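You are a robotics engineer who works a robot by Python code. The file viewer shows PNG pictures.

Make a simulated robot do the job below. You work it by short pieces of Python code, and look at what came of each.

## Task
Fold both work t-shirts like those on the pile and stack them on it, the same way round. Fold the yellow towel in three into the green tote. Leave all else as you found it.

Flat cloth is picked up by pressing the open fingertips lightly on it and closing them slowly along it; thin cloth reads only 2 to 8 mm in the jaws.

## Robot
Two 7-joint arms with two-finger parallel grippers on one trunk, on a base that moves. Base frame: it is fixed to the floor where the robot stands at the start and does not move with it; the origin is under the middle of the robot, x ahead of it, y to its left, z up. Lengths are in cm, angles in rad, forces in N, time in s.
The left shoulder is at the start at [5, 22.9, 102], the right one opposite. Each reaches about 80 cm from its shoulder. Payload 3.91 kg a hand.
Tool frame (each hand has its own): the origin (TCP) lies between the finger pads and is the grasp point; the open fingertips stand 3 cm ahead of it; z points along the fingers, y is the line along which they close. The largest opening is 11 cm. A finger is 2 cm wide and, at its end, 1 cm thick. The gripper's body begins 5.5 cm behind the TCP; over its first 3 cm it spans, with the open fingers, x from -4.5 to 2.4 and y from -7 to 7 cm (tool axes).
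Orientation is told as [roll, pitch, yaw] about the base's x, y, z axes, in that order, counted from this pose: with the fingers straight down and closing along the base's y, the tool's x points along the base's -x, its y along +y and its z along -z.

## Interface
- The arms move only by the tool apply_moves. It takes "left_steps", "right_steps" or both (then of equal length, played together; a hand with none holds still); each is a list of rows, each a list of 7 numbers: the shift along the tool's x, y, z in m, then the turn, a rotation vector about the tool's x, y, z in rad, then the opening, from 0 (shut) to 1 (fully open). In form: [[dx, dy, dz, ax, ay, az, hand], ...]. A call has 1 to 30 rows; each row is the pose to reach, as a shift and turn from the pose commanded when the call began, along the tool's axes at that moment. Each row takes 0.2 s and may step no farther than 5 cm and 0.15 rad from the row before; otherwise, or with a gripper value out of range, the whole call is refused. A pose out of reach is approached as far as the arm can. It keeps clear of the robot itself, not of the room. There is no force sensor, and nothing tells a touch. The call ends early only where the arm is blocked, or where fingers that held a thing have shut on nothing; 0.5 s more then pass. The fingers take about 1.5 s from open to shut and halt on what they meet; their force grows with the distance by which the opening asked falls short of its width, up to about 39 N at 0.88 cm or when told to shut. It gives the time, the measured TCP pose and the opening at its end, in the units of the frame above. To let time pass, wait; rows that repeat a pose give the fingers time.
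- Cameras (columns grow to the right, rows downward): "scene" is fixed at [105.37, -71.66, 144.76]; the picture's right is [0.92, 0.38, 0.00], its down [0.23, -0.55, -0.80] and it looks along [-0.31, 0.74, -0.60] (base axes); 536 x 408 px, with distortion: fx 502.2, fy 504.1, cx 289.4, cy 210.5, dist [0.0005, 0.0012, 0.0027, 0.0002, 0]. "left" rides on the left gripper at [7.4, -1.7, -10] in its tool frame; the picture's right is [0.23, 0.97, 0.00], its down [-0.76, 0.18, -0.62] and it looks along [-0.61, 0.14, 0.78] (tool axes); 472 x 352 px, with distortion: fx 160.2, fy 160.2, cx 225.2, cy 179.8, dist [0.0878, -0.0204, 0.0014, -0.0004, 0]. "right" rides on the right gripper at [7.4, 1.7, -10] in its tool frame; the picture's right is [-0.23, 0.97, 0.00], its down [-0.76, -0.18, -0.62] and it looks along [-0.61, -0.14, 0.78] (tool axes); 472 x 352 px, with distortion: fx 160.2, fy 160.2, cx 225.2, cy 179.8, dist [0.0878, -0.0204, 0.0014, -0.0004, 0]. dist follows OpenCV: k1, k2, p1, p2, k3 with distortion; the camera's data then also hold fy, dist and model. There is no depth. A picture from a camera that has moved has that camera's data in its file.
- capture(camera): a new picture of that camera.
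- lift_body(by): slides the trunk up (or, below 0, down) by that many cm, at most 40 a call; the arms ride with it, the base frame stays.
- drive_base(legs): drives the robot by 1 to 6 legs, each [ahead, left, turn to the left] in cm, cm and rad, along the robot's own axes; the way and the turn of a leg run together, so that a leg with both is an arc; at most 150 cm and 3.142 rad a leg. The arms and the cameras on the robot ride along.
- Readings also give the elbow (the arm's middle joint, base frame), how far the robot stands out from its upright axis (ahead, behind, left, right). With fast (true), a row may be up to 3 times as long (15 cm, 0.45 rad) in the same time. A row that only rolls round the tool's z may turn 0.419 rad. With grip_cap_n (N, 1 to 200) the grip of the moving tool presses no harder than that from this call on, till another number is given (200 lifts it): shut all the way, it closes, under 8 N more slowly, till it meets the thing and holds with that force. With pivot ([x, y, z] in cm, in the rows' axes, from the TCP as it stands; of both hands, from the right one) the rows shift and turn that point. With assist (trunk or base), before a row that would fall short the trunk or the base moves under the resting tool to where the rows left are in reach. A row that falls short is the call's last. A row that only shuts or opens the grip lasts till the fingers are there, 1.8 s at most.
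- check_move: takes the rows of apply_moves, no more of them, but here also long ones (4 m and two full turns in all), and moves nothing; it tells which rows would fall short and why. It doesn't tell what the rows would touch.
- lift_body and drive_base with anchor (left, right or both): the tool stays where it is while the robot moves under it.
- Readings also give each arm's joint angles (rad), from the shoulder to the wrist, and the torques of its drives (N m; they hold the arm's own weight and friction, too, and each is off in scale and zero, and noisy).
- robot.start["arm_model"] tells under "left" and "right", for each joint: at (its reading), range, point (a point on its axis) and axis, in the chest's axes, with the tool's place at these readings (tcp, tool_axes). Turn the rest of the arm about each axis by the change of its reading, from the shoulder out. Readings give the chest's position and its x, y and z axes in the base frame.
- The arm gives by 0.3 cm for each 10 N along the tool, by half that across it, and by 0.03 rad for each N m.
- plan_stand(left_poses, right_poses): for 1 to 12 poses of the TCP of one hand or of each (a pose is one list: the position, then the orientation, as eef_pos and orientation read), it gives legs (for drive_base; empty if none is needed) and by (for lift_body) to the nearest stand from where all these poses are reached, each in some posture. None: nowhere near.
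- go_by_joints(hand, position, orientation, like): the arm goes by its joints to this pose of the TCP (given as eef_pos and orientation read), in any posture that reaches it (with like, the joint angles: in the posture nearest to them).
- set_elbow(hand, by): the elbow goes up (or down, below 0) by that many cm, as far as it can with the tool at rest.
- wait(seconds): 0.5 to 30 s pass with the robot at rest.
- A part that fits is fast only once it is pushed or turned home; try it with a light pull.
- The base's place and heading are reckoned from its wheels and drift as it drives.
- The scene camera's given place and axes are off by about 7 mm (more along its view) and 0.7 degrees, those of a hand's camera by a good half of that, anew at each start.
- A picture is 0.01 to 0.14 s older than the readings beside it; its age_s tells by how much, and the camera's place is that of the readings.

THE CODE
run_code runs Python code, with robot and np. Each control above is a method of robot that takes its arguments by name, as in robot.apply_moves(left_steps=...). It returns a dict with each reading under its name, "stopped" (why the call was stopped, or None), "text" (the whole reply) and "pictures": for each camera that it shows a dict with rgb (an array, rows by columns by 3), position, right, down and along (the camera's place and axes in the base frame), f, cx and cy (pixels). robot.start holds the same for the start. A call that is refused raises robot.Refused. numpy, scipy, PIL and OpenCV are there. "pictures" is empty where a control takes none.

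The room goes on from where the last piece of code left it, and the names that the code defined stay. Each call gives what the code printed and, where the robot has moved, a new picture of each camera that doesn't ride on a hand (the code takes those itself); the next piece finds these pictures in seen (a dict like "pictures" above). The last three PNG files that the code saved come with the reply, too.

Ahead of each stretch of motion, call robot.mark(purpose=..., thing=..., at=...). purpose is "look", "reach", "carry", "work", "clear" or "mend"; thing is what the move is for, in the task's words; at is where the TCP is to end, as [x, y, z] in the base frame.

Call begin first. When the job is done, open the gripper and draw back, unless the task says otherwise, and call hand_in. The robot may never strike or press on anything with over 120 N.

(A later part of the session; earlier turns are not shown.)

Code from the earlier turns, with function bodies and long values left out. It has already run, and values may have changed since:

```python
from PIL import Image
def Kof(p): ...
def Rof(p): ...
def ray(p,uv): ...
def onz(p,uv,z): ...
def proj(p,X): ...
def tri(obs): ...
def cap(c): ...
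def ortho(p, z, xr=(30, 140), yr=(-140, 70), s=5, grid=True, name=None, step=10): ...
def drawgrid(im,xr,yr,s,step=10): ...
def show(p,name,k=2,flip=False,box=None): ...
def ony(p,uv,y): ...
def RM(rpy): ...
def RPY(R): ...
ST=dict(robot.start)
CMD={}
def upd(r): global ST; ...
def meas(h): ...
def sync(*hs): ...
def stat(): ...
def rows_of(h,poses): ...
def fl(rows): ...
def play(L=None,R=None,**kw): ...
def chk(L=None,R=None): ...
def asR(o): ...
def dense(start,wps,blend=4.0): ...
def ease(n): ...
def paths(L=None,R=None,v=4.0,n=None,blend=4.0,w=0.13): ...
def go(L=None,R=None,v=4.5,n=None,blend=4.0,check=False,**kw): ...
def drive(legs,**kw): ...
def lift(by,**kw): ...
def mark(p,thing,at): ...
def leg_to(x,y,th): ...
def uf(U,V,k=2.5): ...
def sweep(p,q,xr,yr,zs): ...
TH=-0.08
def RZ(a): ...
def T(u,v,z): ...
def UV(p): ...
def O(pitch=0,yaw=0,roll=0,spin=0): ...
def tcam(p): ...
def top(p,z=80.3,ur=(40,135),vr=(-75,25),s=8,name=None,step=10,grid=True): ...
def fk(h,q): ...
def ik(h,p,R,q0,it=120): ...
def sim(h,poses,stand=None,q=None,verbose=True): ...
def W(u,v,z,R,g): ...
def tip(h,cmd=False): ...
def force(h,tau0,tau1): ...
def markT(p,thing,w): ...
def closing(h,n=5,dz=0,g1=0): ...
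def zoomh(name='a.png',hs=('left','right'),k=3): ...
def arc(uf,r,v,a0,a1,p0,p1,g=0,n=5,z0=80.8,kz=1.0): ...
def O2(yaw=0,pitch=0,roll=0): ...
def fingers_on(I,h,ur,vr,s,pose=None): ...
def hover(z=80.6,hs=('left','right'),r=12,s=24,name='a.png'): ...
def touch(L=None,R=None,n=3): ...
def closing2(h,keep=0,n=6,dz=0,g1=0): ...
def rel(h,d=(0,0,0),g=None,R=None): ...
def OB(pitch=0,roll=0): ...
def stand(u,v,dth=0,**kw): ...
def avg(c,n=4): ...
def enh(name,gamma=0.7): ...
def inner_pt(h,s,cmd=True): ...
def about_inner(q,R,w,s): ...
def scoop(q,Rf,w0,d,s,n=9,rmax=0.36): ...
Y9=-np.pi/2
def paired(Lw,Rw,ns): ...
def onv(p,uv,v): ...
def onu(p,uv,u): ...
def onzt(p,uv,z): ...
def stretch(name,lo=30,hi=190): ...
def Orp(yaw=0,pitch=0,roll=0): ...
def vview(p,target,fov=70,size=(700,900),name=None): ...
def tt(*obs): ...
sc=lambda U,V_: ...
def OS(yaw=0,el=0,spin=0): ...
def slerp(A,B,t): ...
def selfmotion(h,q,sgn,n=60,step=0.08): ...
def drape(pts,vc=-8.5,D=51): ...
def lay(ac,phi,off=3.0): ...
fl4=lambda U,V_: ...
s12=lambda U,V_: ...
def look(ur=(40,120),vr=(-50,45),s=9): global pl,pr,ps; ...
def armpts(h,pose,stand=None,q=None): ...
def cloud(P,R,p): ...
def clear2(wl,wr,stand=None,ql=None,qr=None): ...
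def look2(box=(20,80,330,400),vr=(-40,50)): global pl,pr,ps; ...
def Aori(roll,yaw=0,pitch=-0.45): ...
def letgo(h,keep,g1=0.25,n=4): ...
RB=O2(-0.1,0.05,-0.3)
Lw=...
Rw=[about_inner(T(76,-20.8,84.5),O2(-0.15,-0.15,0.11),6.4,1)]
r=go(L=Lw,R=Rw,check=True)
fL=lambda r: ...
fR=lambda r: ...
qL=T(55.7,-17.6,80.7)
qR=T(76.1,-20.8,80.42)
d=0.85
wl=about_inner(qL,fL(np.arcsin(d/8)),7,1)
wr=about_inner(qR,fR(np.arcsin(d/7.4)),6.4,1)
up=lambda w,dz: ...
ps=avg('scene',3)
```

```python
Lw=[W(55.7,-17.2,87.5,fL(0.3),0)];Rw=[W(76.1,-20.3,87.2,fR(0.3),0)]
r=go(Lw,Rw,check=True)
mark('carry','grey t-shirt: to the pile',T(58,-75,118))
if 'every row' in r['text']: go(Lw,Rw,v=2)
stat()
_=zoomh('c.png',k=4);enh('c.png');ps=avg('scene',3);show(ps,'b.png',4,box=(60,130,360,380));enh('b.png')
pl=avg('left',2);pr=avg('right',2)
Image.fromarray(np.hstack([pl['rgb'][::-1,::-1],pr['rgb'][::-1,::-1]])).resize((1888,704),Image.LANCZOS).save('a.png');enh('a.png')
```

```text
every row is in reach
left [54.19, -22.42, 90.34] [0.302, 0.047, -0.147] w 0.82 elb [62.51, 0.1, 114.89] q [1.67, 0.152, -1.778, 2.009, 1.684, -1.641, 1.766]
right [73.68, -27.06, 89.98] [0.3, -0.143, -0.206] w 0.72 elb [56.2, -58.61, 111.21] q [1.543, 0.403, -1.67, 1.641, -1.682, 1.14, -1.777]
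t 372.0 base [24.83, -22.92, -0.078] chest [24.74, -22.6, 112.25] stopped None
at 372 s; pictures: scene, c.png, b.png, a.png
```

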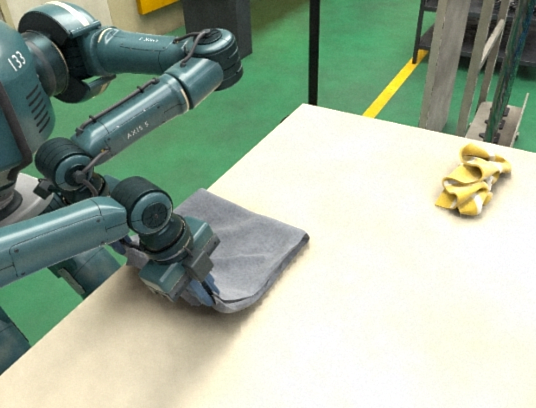

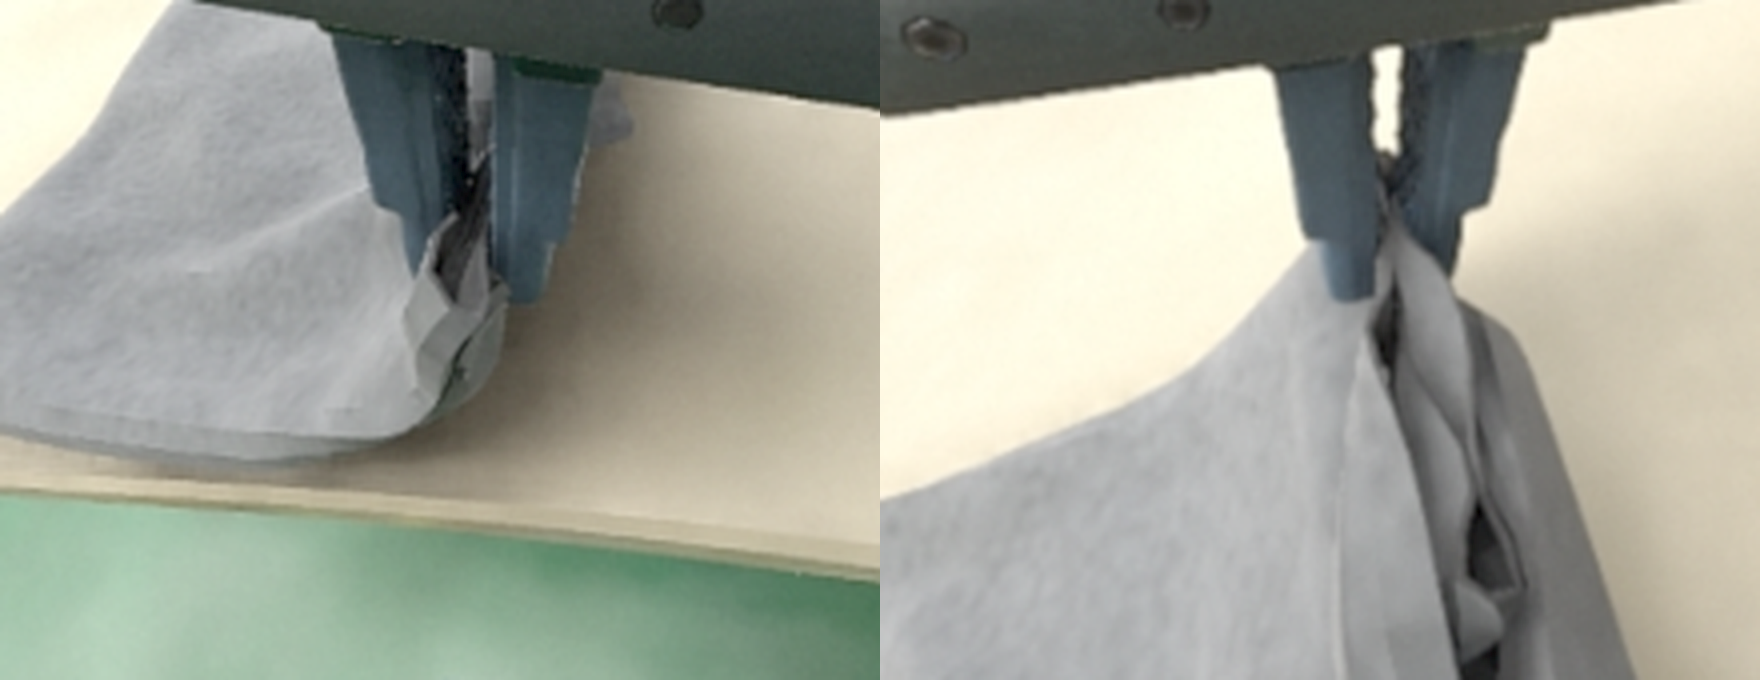

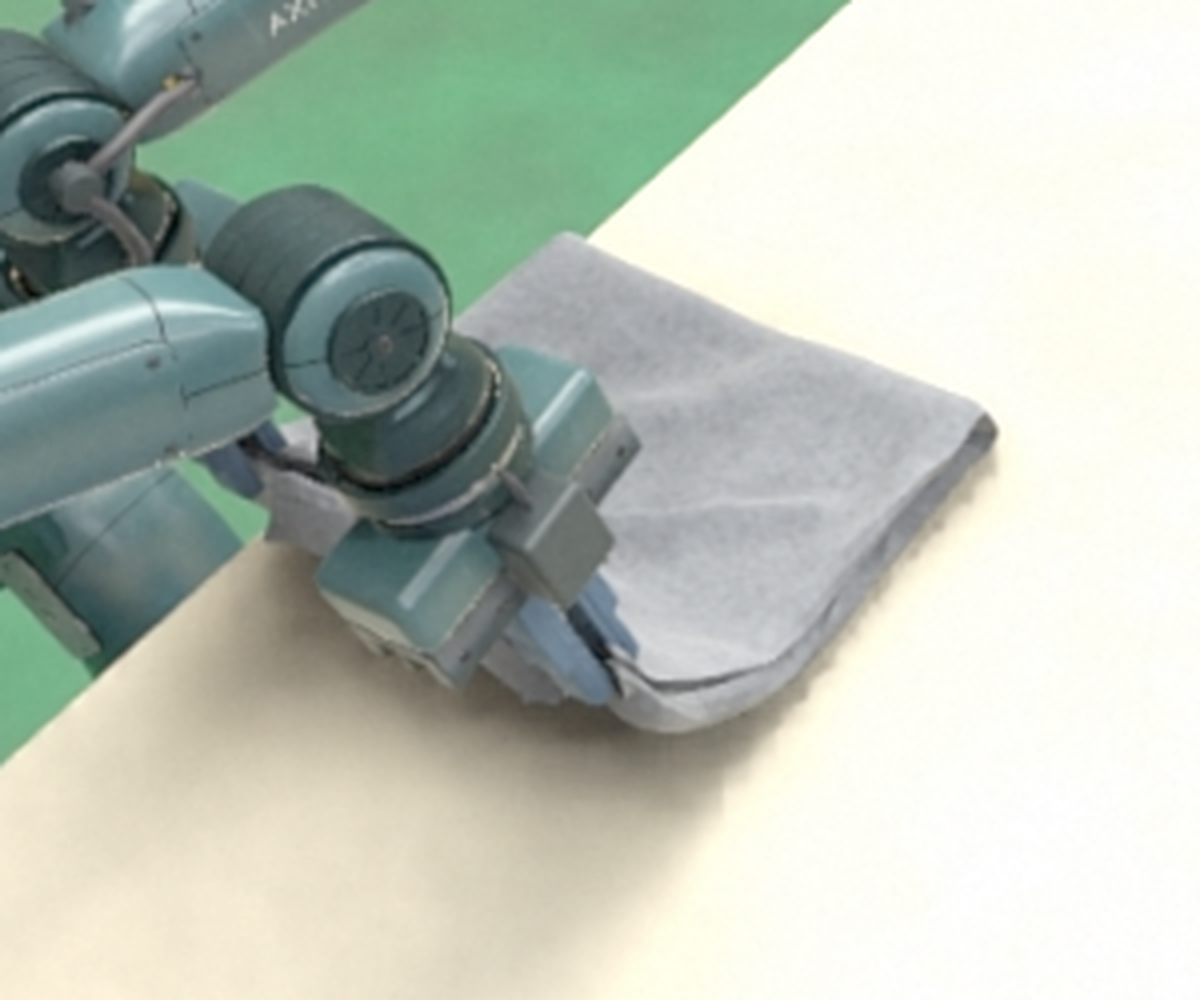

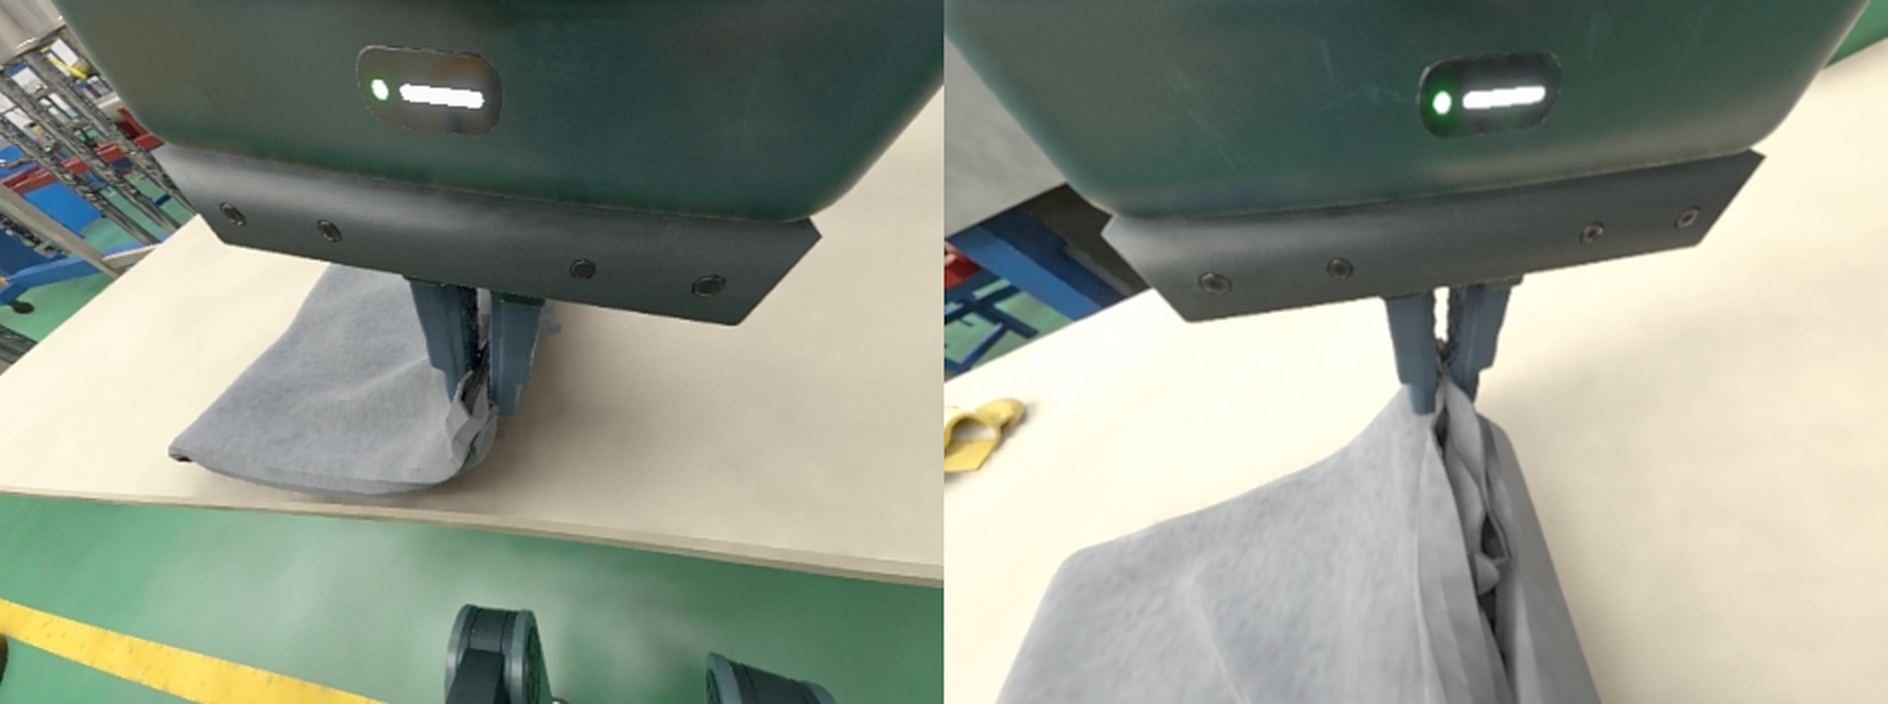

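```python
lift(8)
print(tip('left'),tip('right'))
c0=np.array([65.9,-18.75]);c1=np.array([56.5,-20.8]);hl=10.32;a0=np.arctan2(-3.1,20.4)
Lw=[];Rw=[]
for z,a,dv in [(103,0,3.5),(110,0.02,4.5),(114,0.2,4),(116.5,0.4,3),(117.5,0.6,2),(118,0.8,1),(118,1,0)]:
    ang=a0+(Y9-a0)*a;c=c0+(c1-c0)*a+np.array([0,dv]);e=np.array([np.cos(ang),np.sin(ang)])
    yaw=-0.08+(Y9+0.08)*a;roll=0.15 if z<105 else -0.05*a
    Lw.append(W(*(c-hl*e),z+0.15,O2(yaw,0.05*(1-a),roll),0));Rw.append(W(*(c+hl*e),z-0.15,O2(yaw,-0.15*(1-a),roll),0))
PP=paired(Lw,Rw,[3,3,3,3,3,3,3]);r=chk(**PP)
for l,r_ in zip(Lw,Rw): clear2(l,r_)
```

```text
[ 55.74 -17.21  95.38] [ 76.13 -20.29  95.01]
every row is in reach
err 0.0 0.0 clear 2.7 Lq [ 1.79  0.41 -1.6   2.17  1.84 -1.65  1.68] Lelb [ 60.1  12.8 126.5] Rq [ 1.72  0.21 -1.63  1.49 -1.54  1.38 -1.76] Relb [ 61.9 -47.9 124.5]
err 0.0 0.0 clear 2.7 Lq [ 1.87  0.57 -1.42  2.19  2.01 -1.67  1.56] Lelb [ 57.5  17.3 128.4] Rq [ 1.86  0.06 -1.6   1.3  -1.43  1.61 -1.8 ] Relb [ 61.2 -43.5 129. ]
err 0.0 0.0 clear 3.1 Lq [ 1.92  0.61 -1.32  2.18  2.11 -1.76  1.29] Lelb [ 56.3  18.4 129.7] Rq [ 1.94  0.15 -1.56  1.39 -1.34  1.71 -1.51] Relb [ 60.3 -46.1 131.3]
err 0.0 0.0 clear 3.6 Lq [ 1.94  0.63 -1.25  2.16  2.17 -1.82  0.98] Lelb [ 55.8  19.  130.1] Rq [ 2.    0.27 -1.53  1.53 -1.24  1.78 -1.17] Relb [ 59.2 -49.8 132.7]
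err 0.0 0.0 clear 4.1 Lq [ 1.92  0.63 -1.21  2.13  2.17 -1.87  0.68] Lelb [ 55.8  19.1 129.7] Rq [ 2.03  0.4  -1.51  1.7  -1.13  1.81 -0.81] Relb [ 57.7 -53.6 133.3]
err 0.0 0.0 clear 4.6 Lq [ 1.9   0.61 -1.18  2.09  2.16 -1.9   0.37] Lelb [ 56.4  18.6 129.3] Rq [ 2.07  0.52 -1.48  1.88 -1.03  1.79 -0.44] Relb [ 55.9 -57.2 133.6]
err 0.0 0.0 clear 5.1 Lq [ 1.87  0.57 -1.17  2.04  2.13 -1.92  0.07] Lelb [ 57.3  17.4 128.7] Rq [ 2.11  0.64 -1.45  2.05 -0.92  1.74 -0.07] Relb [ 53.8 -60.3 133.7]
at 374 s; pictures: scene
```

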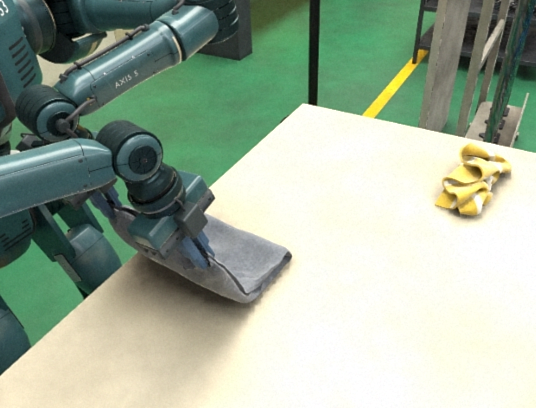

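```python
play(L=PP['L'][:6],R=PP['R'][:6]);stat()
ps=avg('scene',4);show(ps,'b.png',4,box=(60,60,340,340));enh('b.png');_=zoomh('c.png',k=4);enh('c.png')
```

```text
left [54.5, -16.84, 113.21] [0.002, 0.051, -0.183] w 0.8 elb [58.79, 12.58, 128.09] q [1.855, 0.565, -1.407, 2.187, 2.004, -1.686, 1.567]
right [73.8, -22.1, 112.99] [0.003, -0.146, -0.181] w 0.72 elb [57.62, -48.4, 128.9] q [1.859, 0.068, -1.587, 1.309, -1.438, 1.613, -1.799]
t 376.2 base [24.83, -22.92, -0.078] chest [24.75, -22.65, 120.11] stopped None
at 377 s; pictures: scene, b.png, c.png
```

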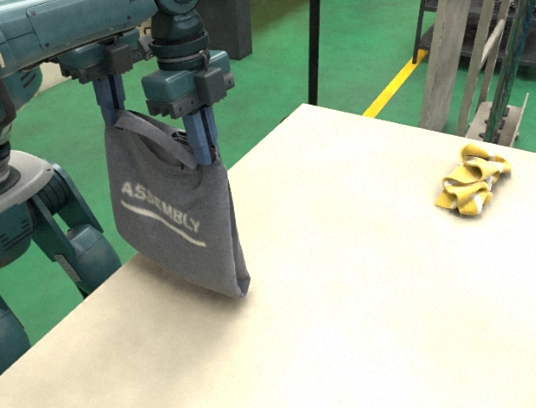

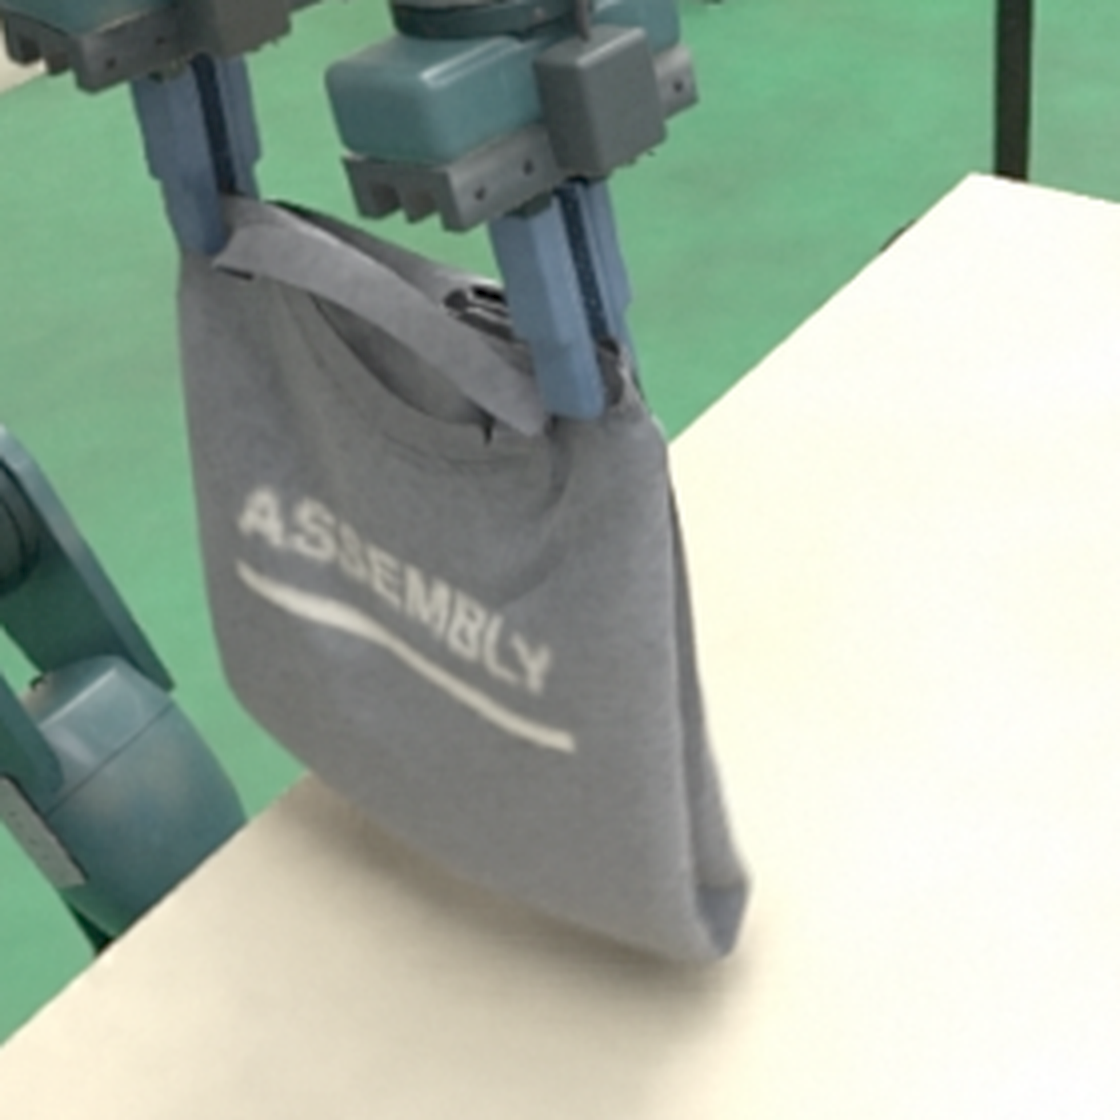

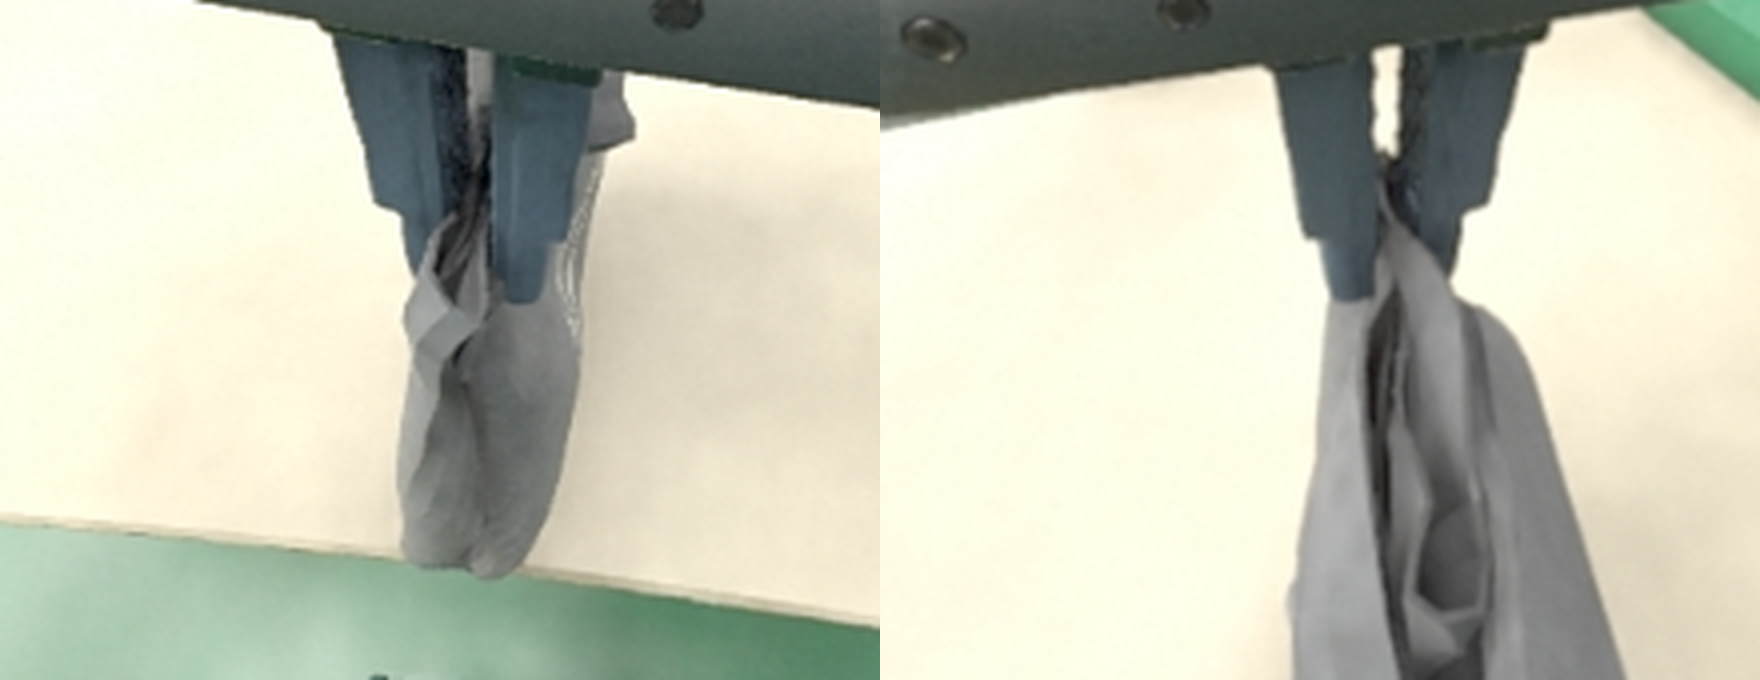

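```python
mark('carry','grey t-shirt: to the pile',T(57,-75,121))
play(L=PP['L'][6:],R=PP['R'][6:]);stat();print(tip('left'),tip('right'))
pl=avg('left',2);pr=avg('right',2)
top(pr,85,(40,135),(-115,-35),9,'a.png',step=5)
ps=avg('scene',3);show(ps,'b.png',3,box=(0,0,340,400))
Image.fromarray(np.hstack([pl['rgb'][::-1,::-1],pr['rgb'][::-1,::-1]])).resize((1888,704),Image.LANCZOS).save('c.png')
```

```text
left [55.57, -14.91, 121.25] [-0.049, -0.004, -1.651] w 0.78 elb [56.59, 13.99, 131.92] q [2.016, 0.609, -1.332, 2.044, 2.187, -1.813, -0.007]
right [53.99, -35.66, 120.81] [-0.051, -0.004, -1.65] w 0.7 elb [47.71, -64.41, 135.22] q [2.187, 0.641, -1.538, 2.053, -0.894, 1.696, -0.108]
t 380.6 base [24.83, -22.91, -0.078] chest [24.75, -22.64, 120.06] stopped None
[ 56.44 -10.43 118.25] [ 56.51 -31.24 117.81]
at 381 s; pictures: scene, a.png, b.png, c.png
```

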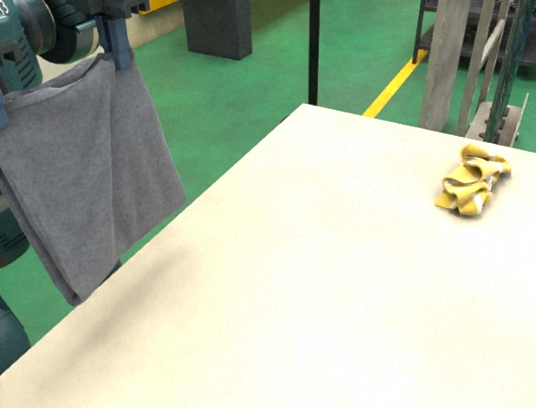

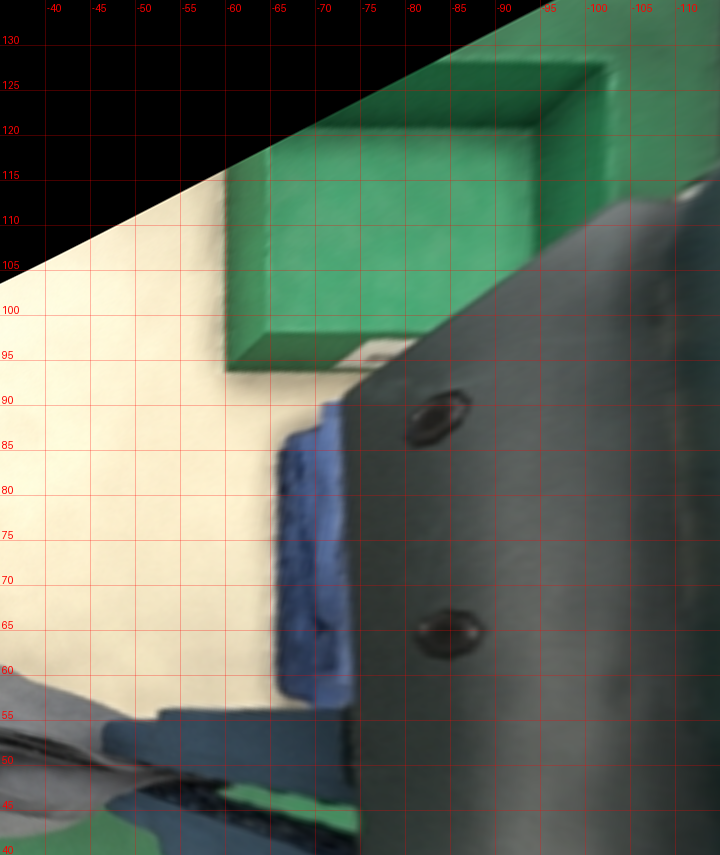

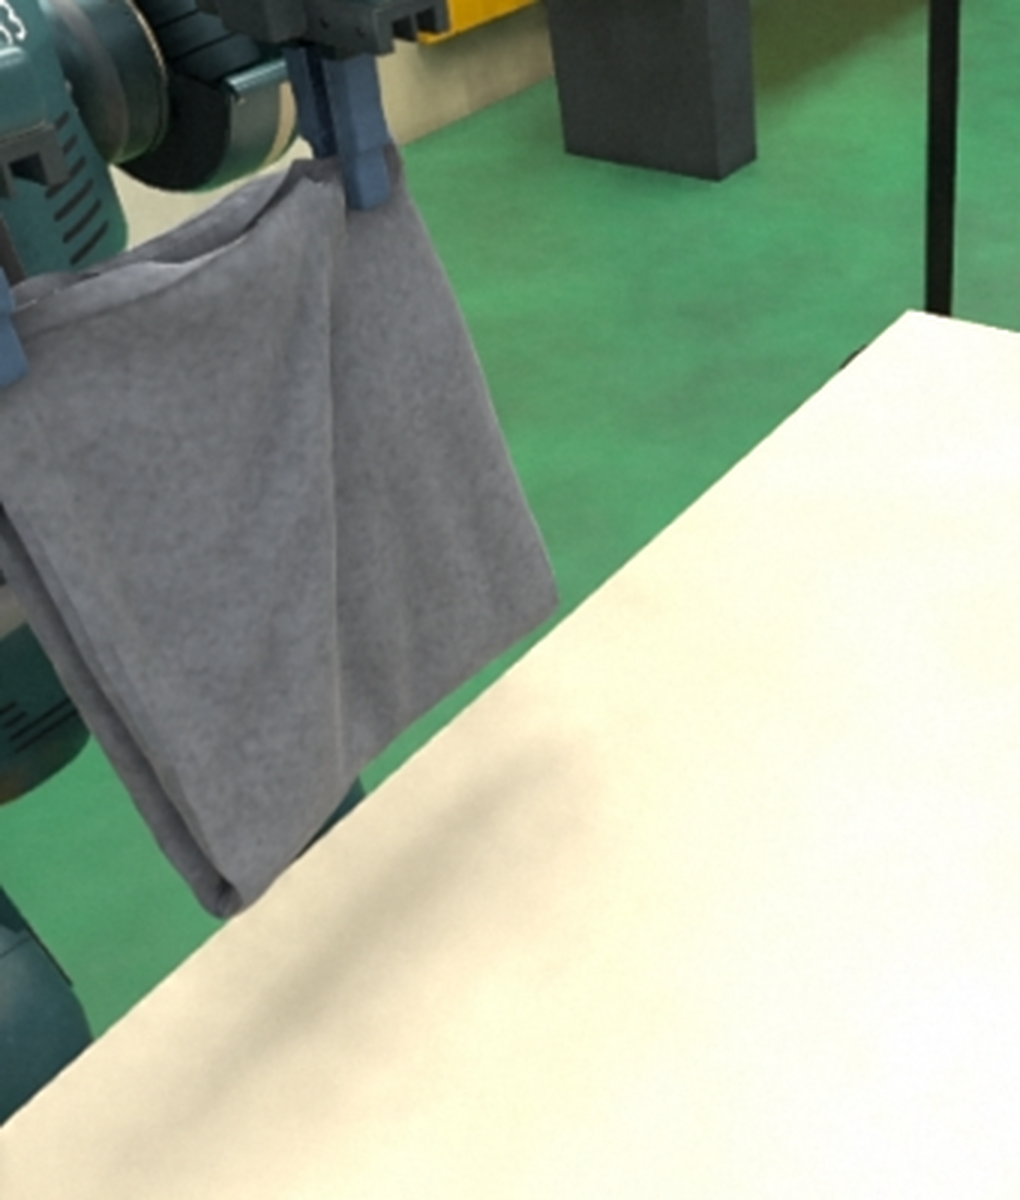

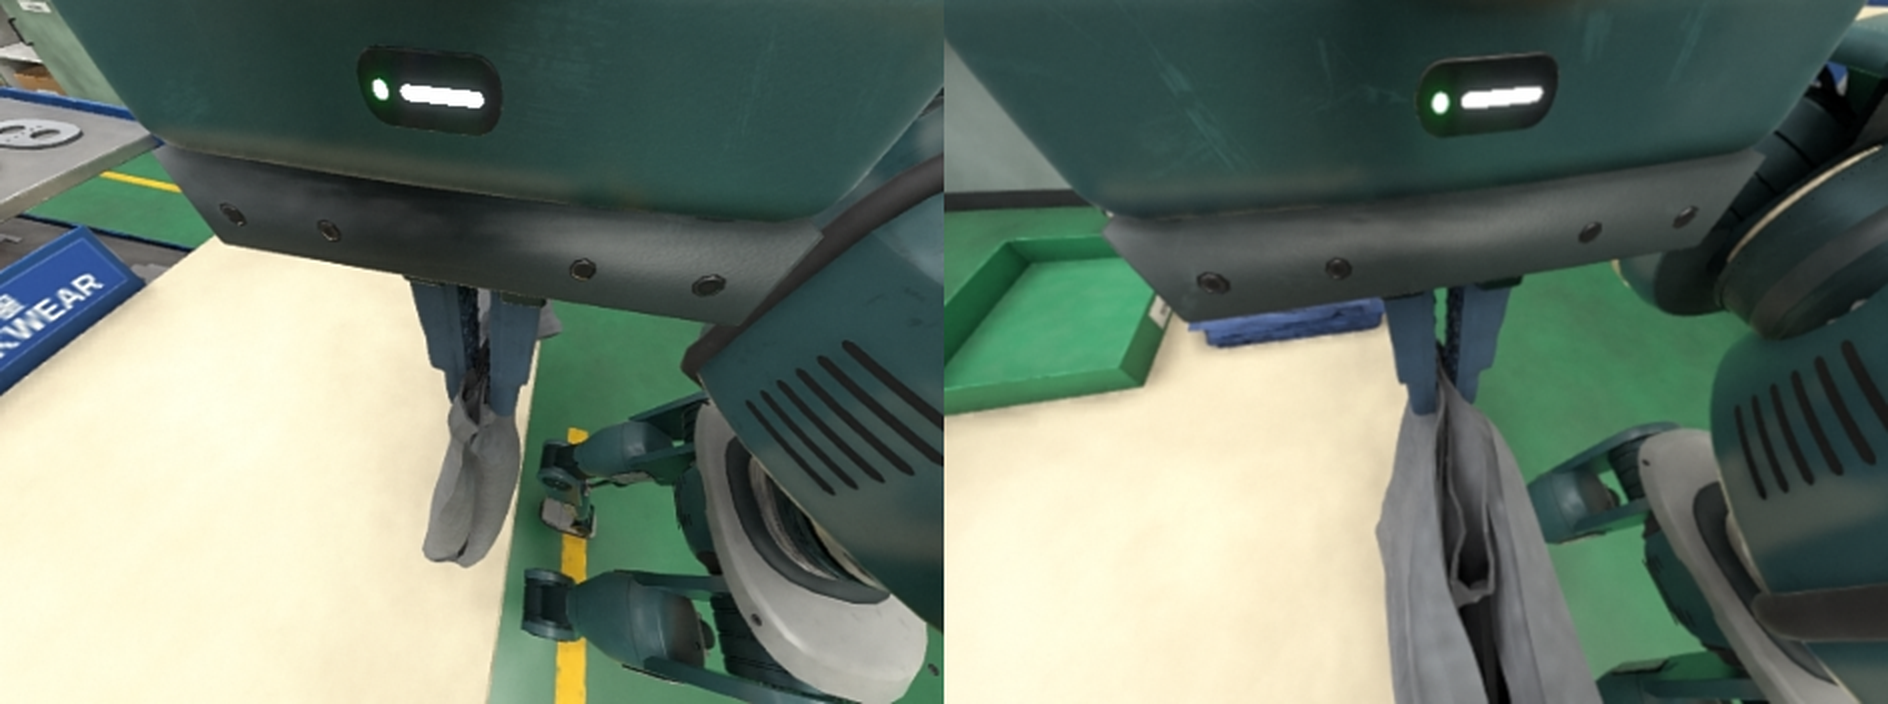

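```python
print(onu(ps,(77,304),56.5),onu(ps,(186,204),57.5),onv(ps,(77,304),-34.2),onv(ps,(186,204),-7.2))
stand(28,-85)
stat();print(tip('left'),tip('right'),UV(ST['chest position']))
PL,PR=avg('left'),avg('right')
a=top(PL,85,(40,130),(-112,-55),10,step=5);b_=top(PR,85,(40,130),(-112,-55),10,step=5)
Image.fromarray(np.hstack([a,b_])).save('a.png')
Image.fromarray(np.hstack([PL['rgb'][::-1,::-1],PR['rgb'][::-1,::-1]])).resize((1888,704),Image.LANCZOS).save('c.png')
```

```text
[ 56.5 -29.8  86. ] [57.5 -2.5 87.8] [ 63.7 -34.2  93.7] [61.7 -7.2 92.2]
left [51.89, -79.72, 121.18] [-0.049, -0.002, -1.641] w 0.78 elb [52.6, -50.8, 131.9] q [2.014, 0.609, -1.333, 2.044, 2.185, -1.813, -0.007]
right [50.46, -100.51, 120.79] [-0.051, -0.003, -1.639] w 0.7 elb [44.4, -129.3, 135.2] q [2.187, 0.641, -1.538, 2.053, -0.894, 1.696, -0.11]
t 388.8 base [21.15, -87.82, -0.075] chest [21.09, -87.75, 120.03] stopped None
[ 57.95 -75.33 118.18] [ 58.18 -96.17 117.79] [ 28.  -85.8 120. ]
at 389 s; pictures: scene, a.png, c.png
```

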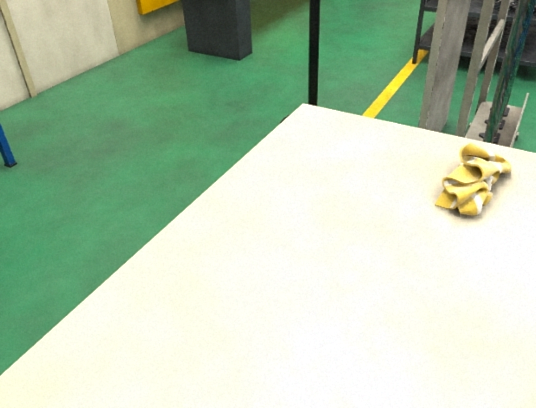

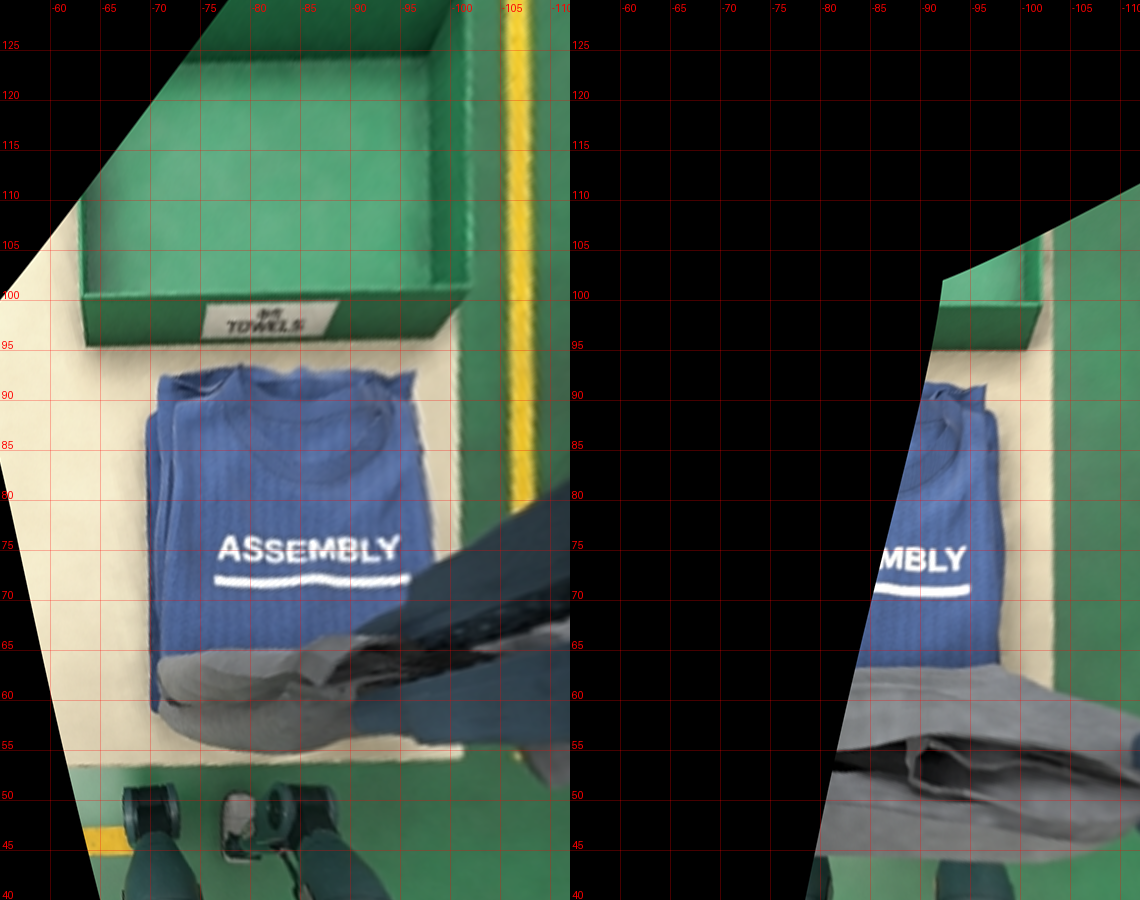

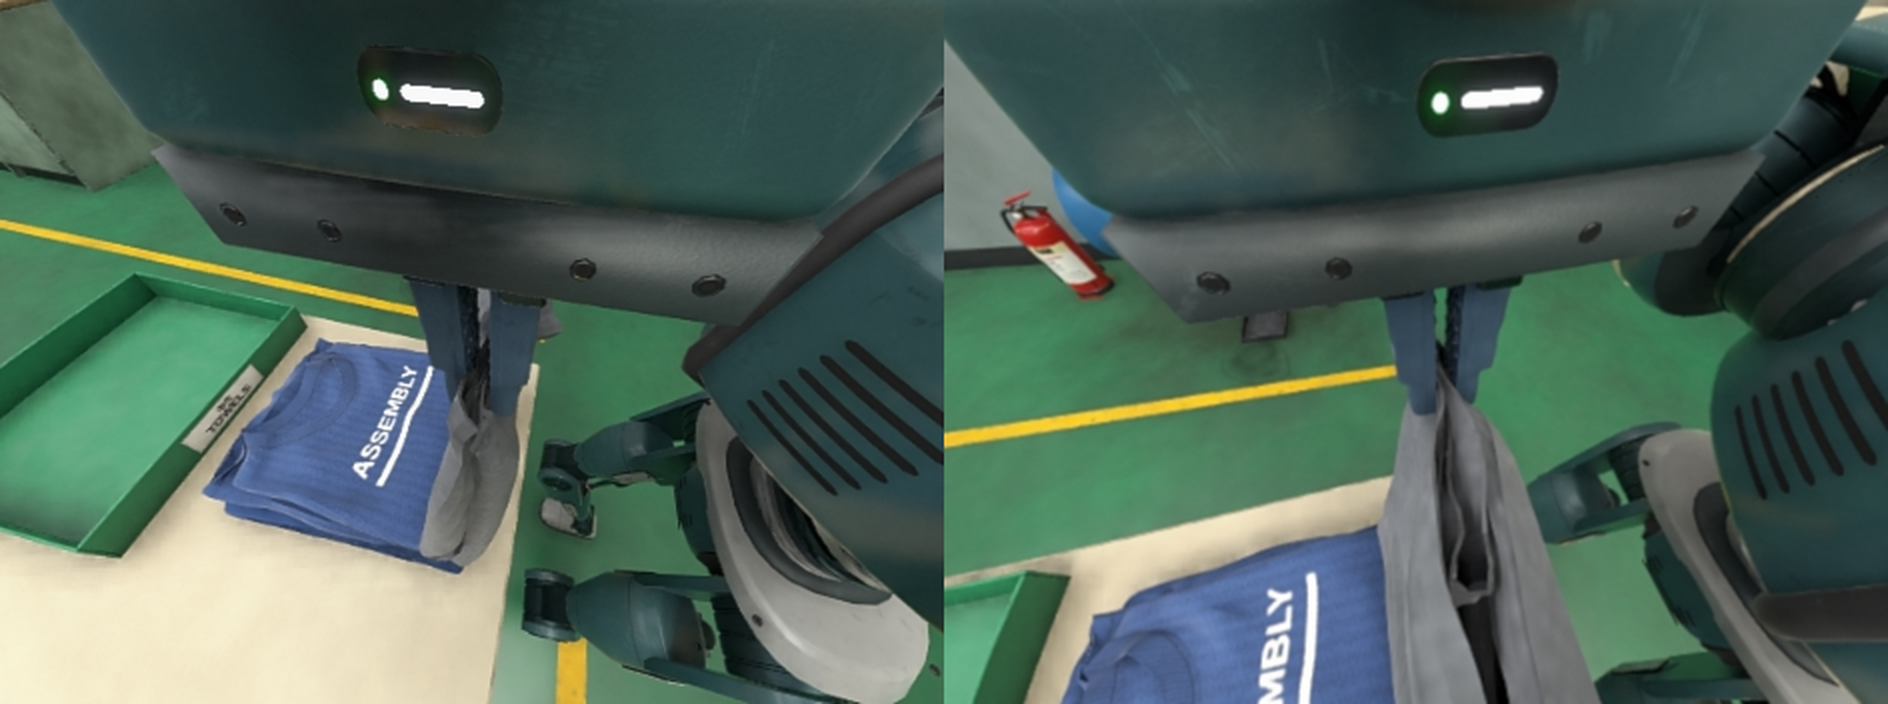

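```python
print('fold corners on the table',onzt(ps,(60+572/4,130+233/4),82.3),onzt(ps,(60+1000/4,130+420/4),81.7))
def px(im,x,y): return (471-(x-(944 if im else 0))/2,351-y/2)
print('underline right end',tt((PL,px(0,431,370)),(PR,px(1,1312,575))))
print('hem corner right',tt((PL,px(0,320,340)),(PR,px(1,1093,615))))
print('tote near right top',tt((PL,px(0,294,309)),(PR,px(1,1022,572))),'bottom',tt((PL,px(0,306,326)),(PR,px(1,1069,577))))
print(UV(PL['position']),UV(PR['position']))
show(PL,'b.png',k=5,box=(190,50,390,200),flip=True);enh('b.png')
```

```text
fold corners on the table [52.2  9.8 82.3] [79.8  6.6 81.7]
underline right end (array([ 71.01, -94.45,  86.15]), [0.36, 0.36])
hem corner right (array([ 92.82, -96.69,  83.74]), [0.39, 0.39])
tote near right top (array([ 102.02, -102.66,   82.95]), [0.4, 0.4]) bottom (array([ 100.55, -102.04,   78.94]), [0.74, 0.74])
[ 56.8 -67.9 131.2] [ 60.4 -88.6 130.7]
at 389 s; pictures: b.png
```

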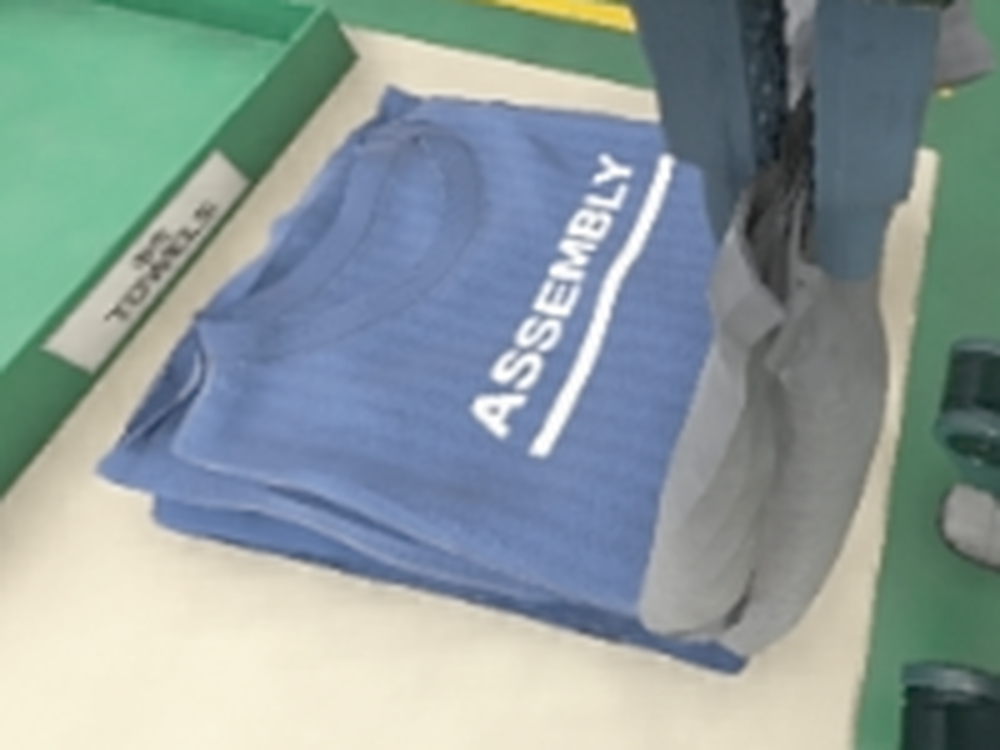

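```python
fin=[W(86.2,-74.8,88.3,O2(Y9,0,-0.45),0),W(87.2,-95.4,87.9,O2(Y9,0,-0.45),0)]
sim('left',[fin[0]],(33,-85.4,0,115));sim('right',[fin[1]],(33,-85.4,0,115))
markT('carry','grey t-shirt: onto the pile',fin[0])
Lw=[W(58.6,-74.8,117.8,O2(Y9,0,-0.1),0)];Rw=[W(58.6,-95.5,118.7,O2(Y9,0,-0.1),0)]
r=go(Lw,Rw,check=True)
if 'every row' in r['text']:
    go(Lw,Rw,n=3);lift(-5);print(tip('left'),tip('right'))
    Lw=[W(65.3,-74.8,110.4,O2(Y9,0,-0.25),0),W(72,-74.8,106,O2(Y9,0,-0.33),0)];Rw=[W(65.6,-95.5,111.2,O2(Y9,0,-0.25),0),W(72.6,-95.5,106.6,O2(Y9,0,-0.33),0)]
    r=go(Lw,Rw,check=True)
    if 'every row' in r['text']: go(Lw,Rw,v=3,blend=1.5)
stat()
def pilelook(z=86.5):
    global PL,PR
    PL,PR=avg('left'),avg('right')
    a=top(PL,z,(45,105),(-110,-60),12,step=5);b_=top(PR,z,(45,105),(-110,-60),12,step=5)
    Image.fromarray(np.hstack([a,b_])).save('a.png')
    Image.fromarray(np.hstack([PL['rgb'][::-1,::-1],PR['rgb'][::-1,::-1]])).resize((1888,704),Image.LANCZOS).save('c.png');enh('c.png',0.8)
pilelook()
```

```text
l [ 87.5 -74.8  91. ] err 0.0 [ 1.48  0.09 -1.66  0.6   1.82 -1.83 -1.04] elb [ 68.9 -61.8 111.9]
r [ 88.5 -95.4  90.6] err 0.0 [ 1.5  -0.03 -1.84  0.4  -1.17  1.81 -1.15] elb [  68.8 -105.6  112.3]
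every row is in reach
[ 58.62 -74.77 112.82] [ 58.56 -95.42 113.76]
every row is in reach
left [66.7, -80.37, 108.78] [-0.328, 0.0, -1.656] w 0.78 elb [56.41, -56.0, 122.69] q [1.841, 0.435, -1.604, 1.405, 2.082, -1.871, -0.545]
right [65.75, -101.14, 109.42] [-0.331, 0.0, -1.649] w 0.68 elb [51.4, -123.39, 124.09] q [1.892, 0.408, -1.669, 1.361, -1.009, 1.848, -0.56]
t 393.8 base [21.16, -87.79, -0.075] chest [21.07, -87.7, 115.03] stopped None
at 394 s; pictures: scene, a.png, c.png
```

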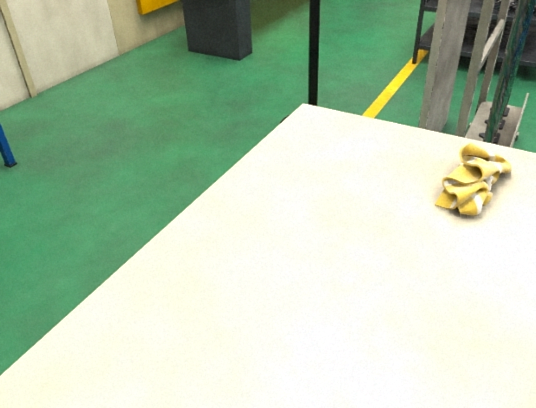

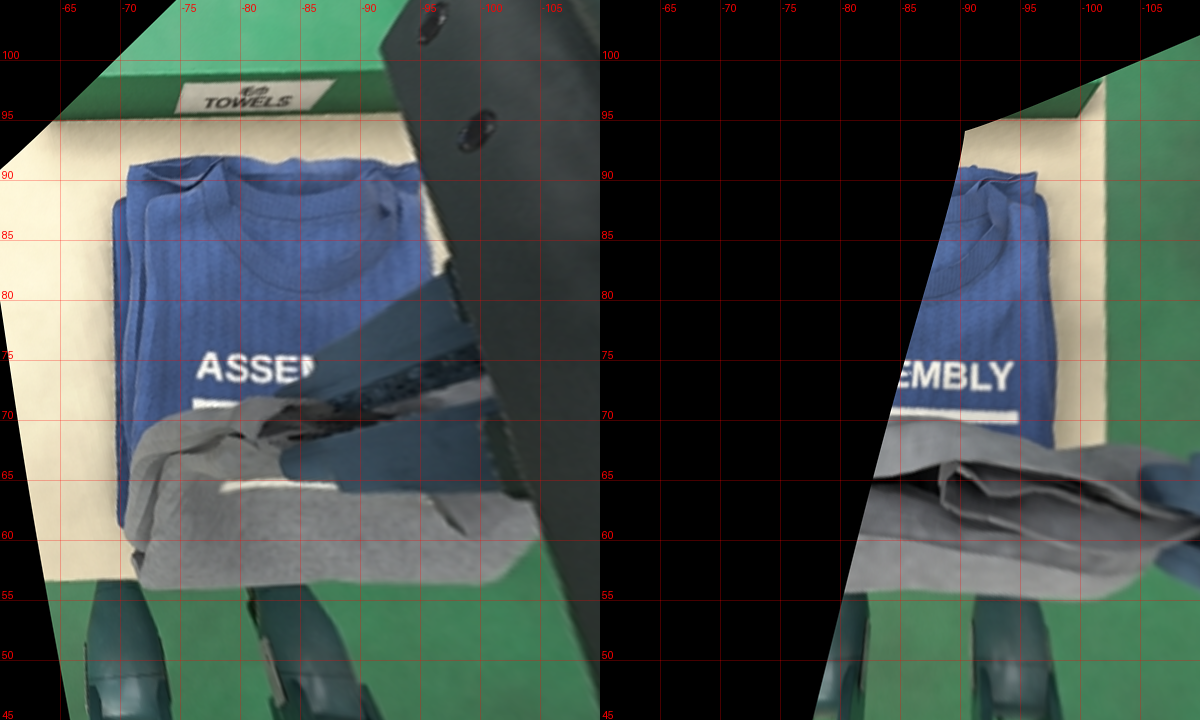

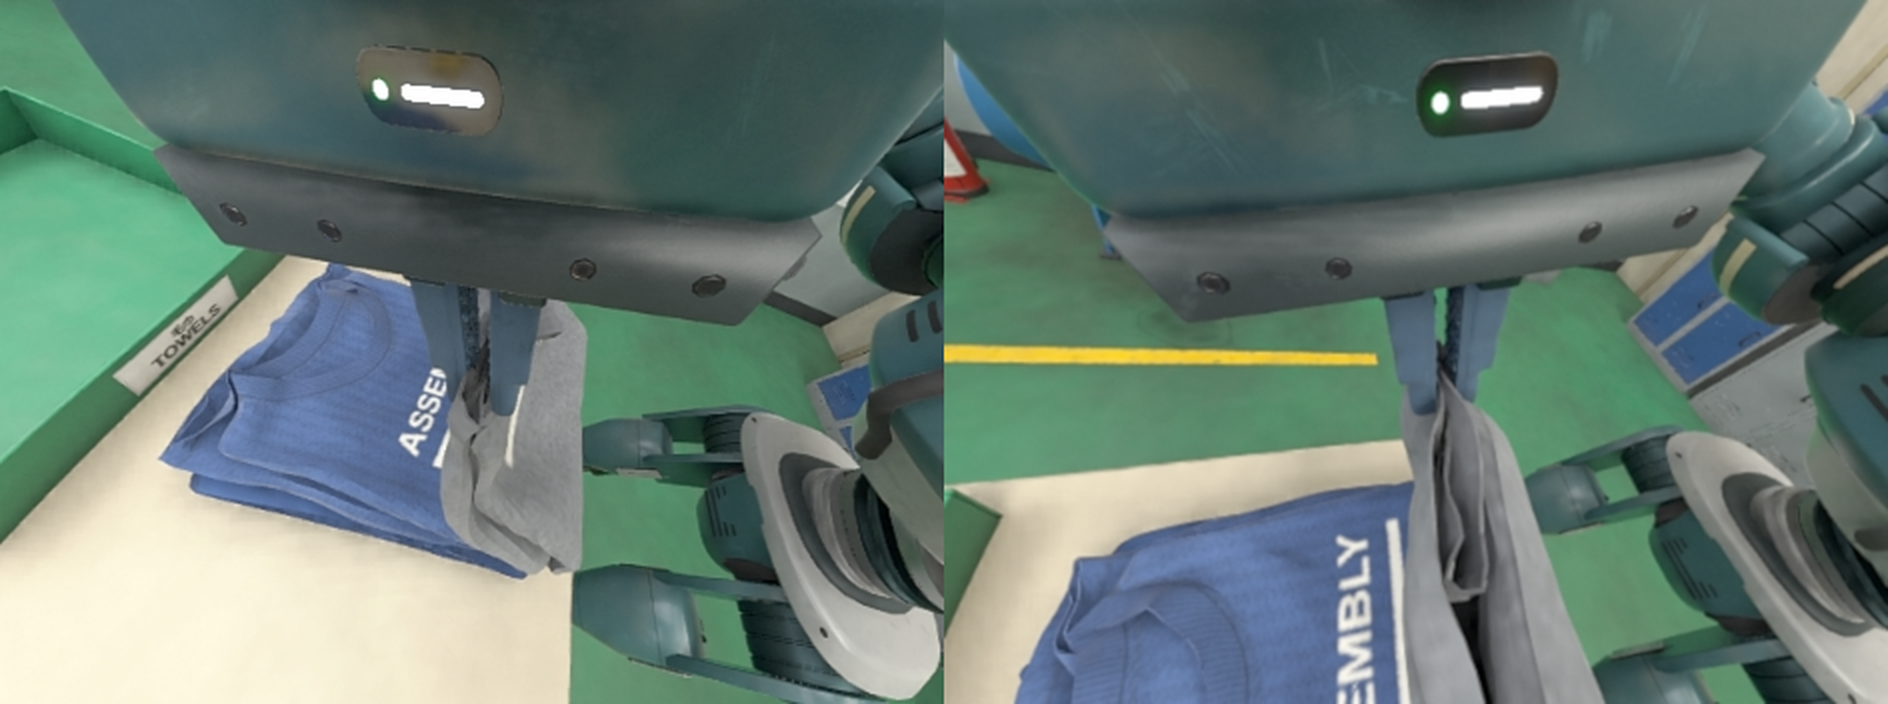

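```python
b=UV(ST['chest position']);stand(33,b[1]+0.1);print(tip('left'),tip('right'))
Lw=[W(82.5,-74.6,97.5,O2(Y9,0,-0.4),0),W(85.8,-74.6,89.3,O2(Y9,0,-0.42),0)]
Rw=[W(83.2,-95.3,97.6,O2(Y9,0,-0.4),0),W(86.6,-95.3,89,O2(Y9,0,-0.42),0)]
r=go(Lw,Rw,check=True)
if 'every row' in r['text']: go(Lw,Rw,v=3,blend=1.5)
stat();pilelook(87.5)
```

```text
[ 76.83 -74.79 105.94] [ 77.45 -95.5  106.59]
every row is in reach
left [80.86, -81.31, 92.03] [-0.412, 0.0, -1.649] w 0.78 elb [63.8, -65.41, 114.0] q [1.55, 0.141, -1.787, 0.733, 1.946, -1.754, -0.99]
right [79.91, -102.08, 91.71] [-0.422, 0.002, -1.647] w 0.68 elb [60.1, -113.8, 113.5] q [1.532, 0.075, -1.791, 0.611, -1.196, 1.777, -1.038]
t 399.9 base [25.79, -87.66, -0.07] chest [25.99, -87.85, 115.12] stopped None
at 400 s; pictures: scene, a.png, c.png
```

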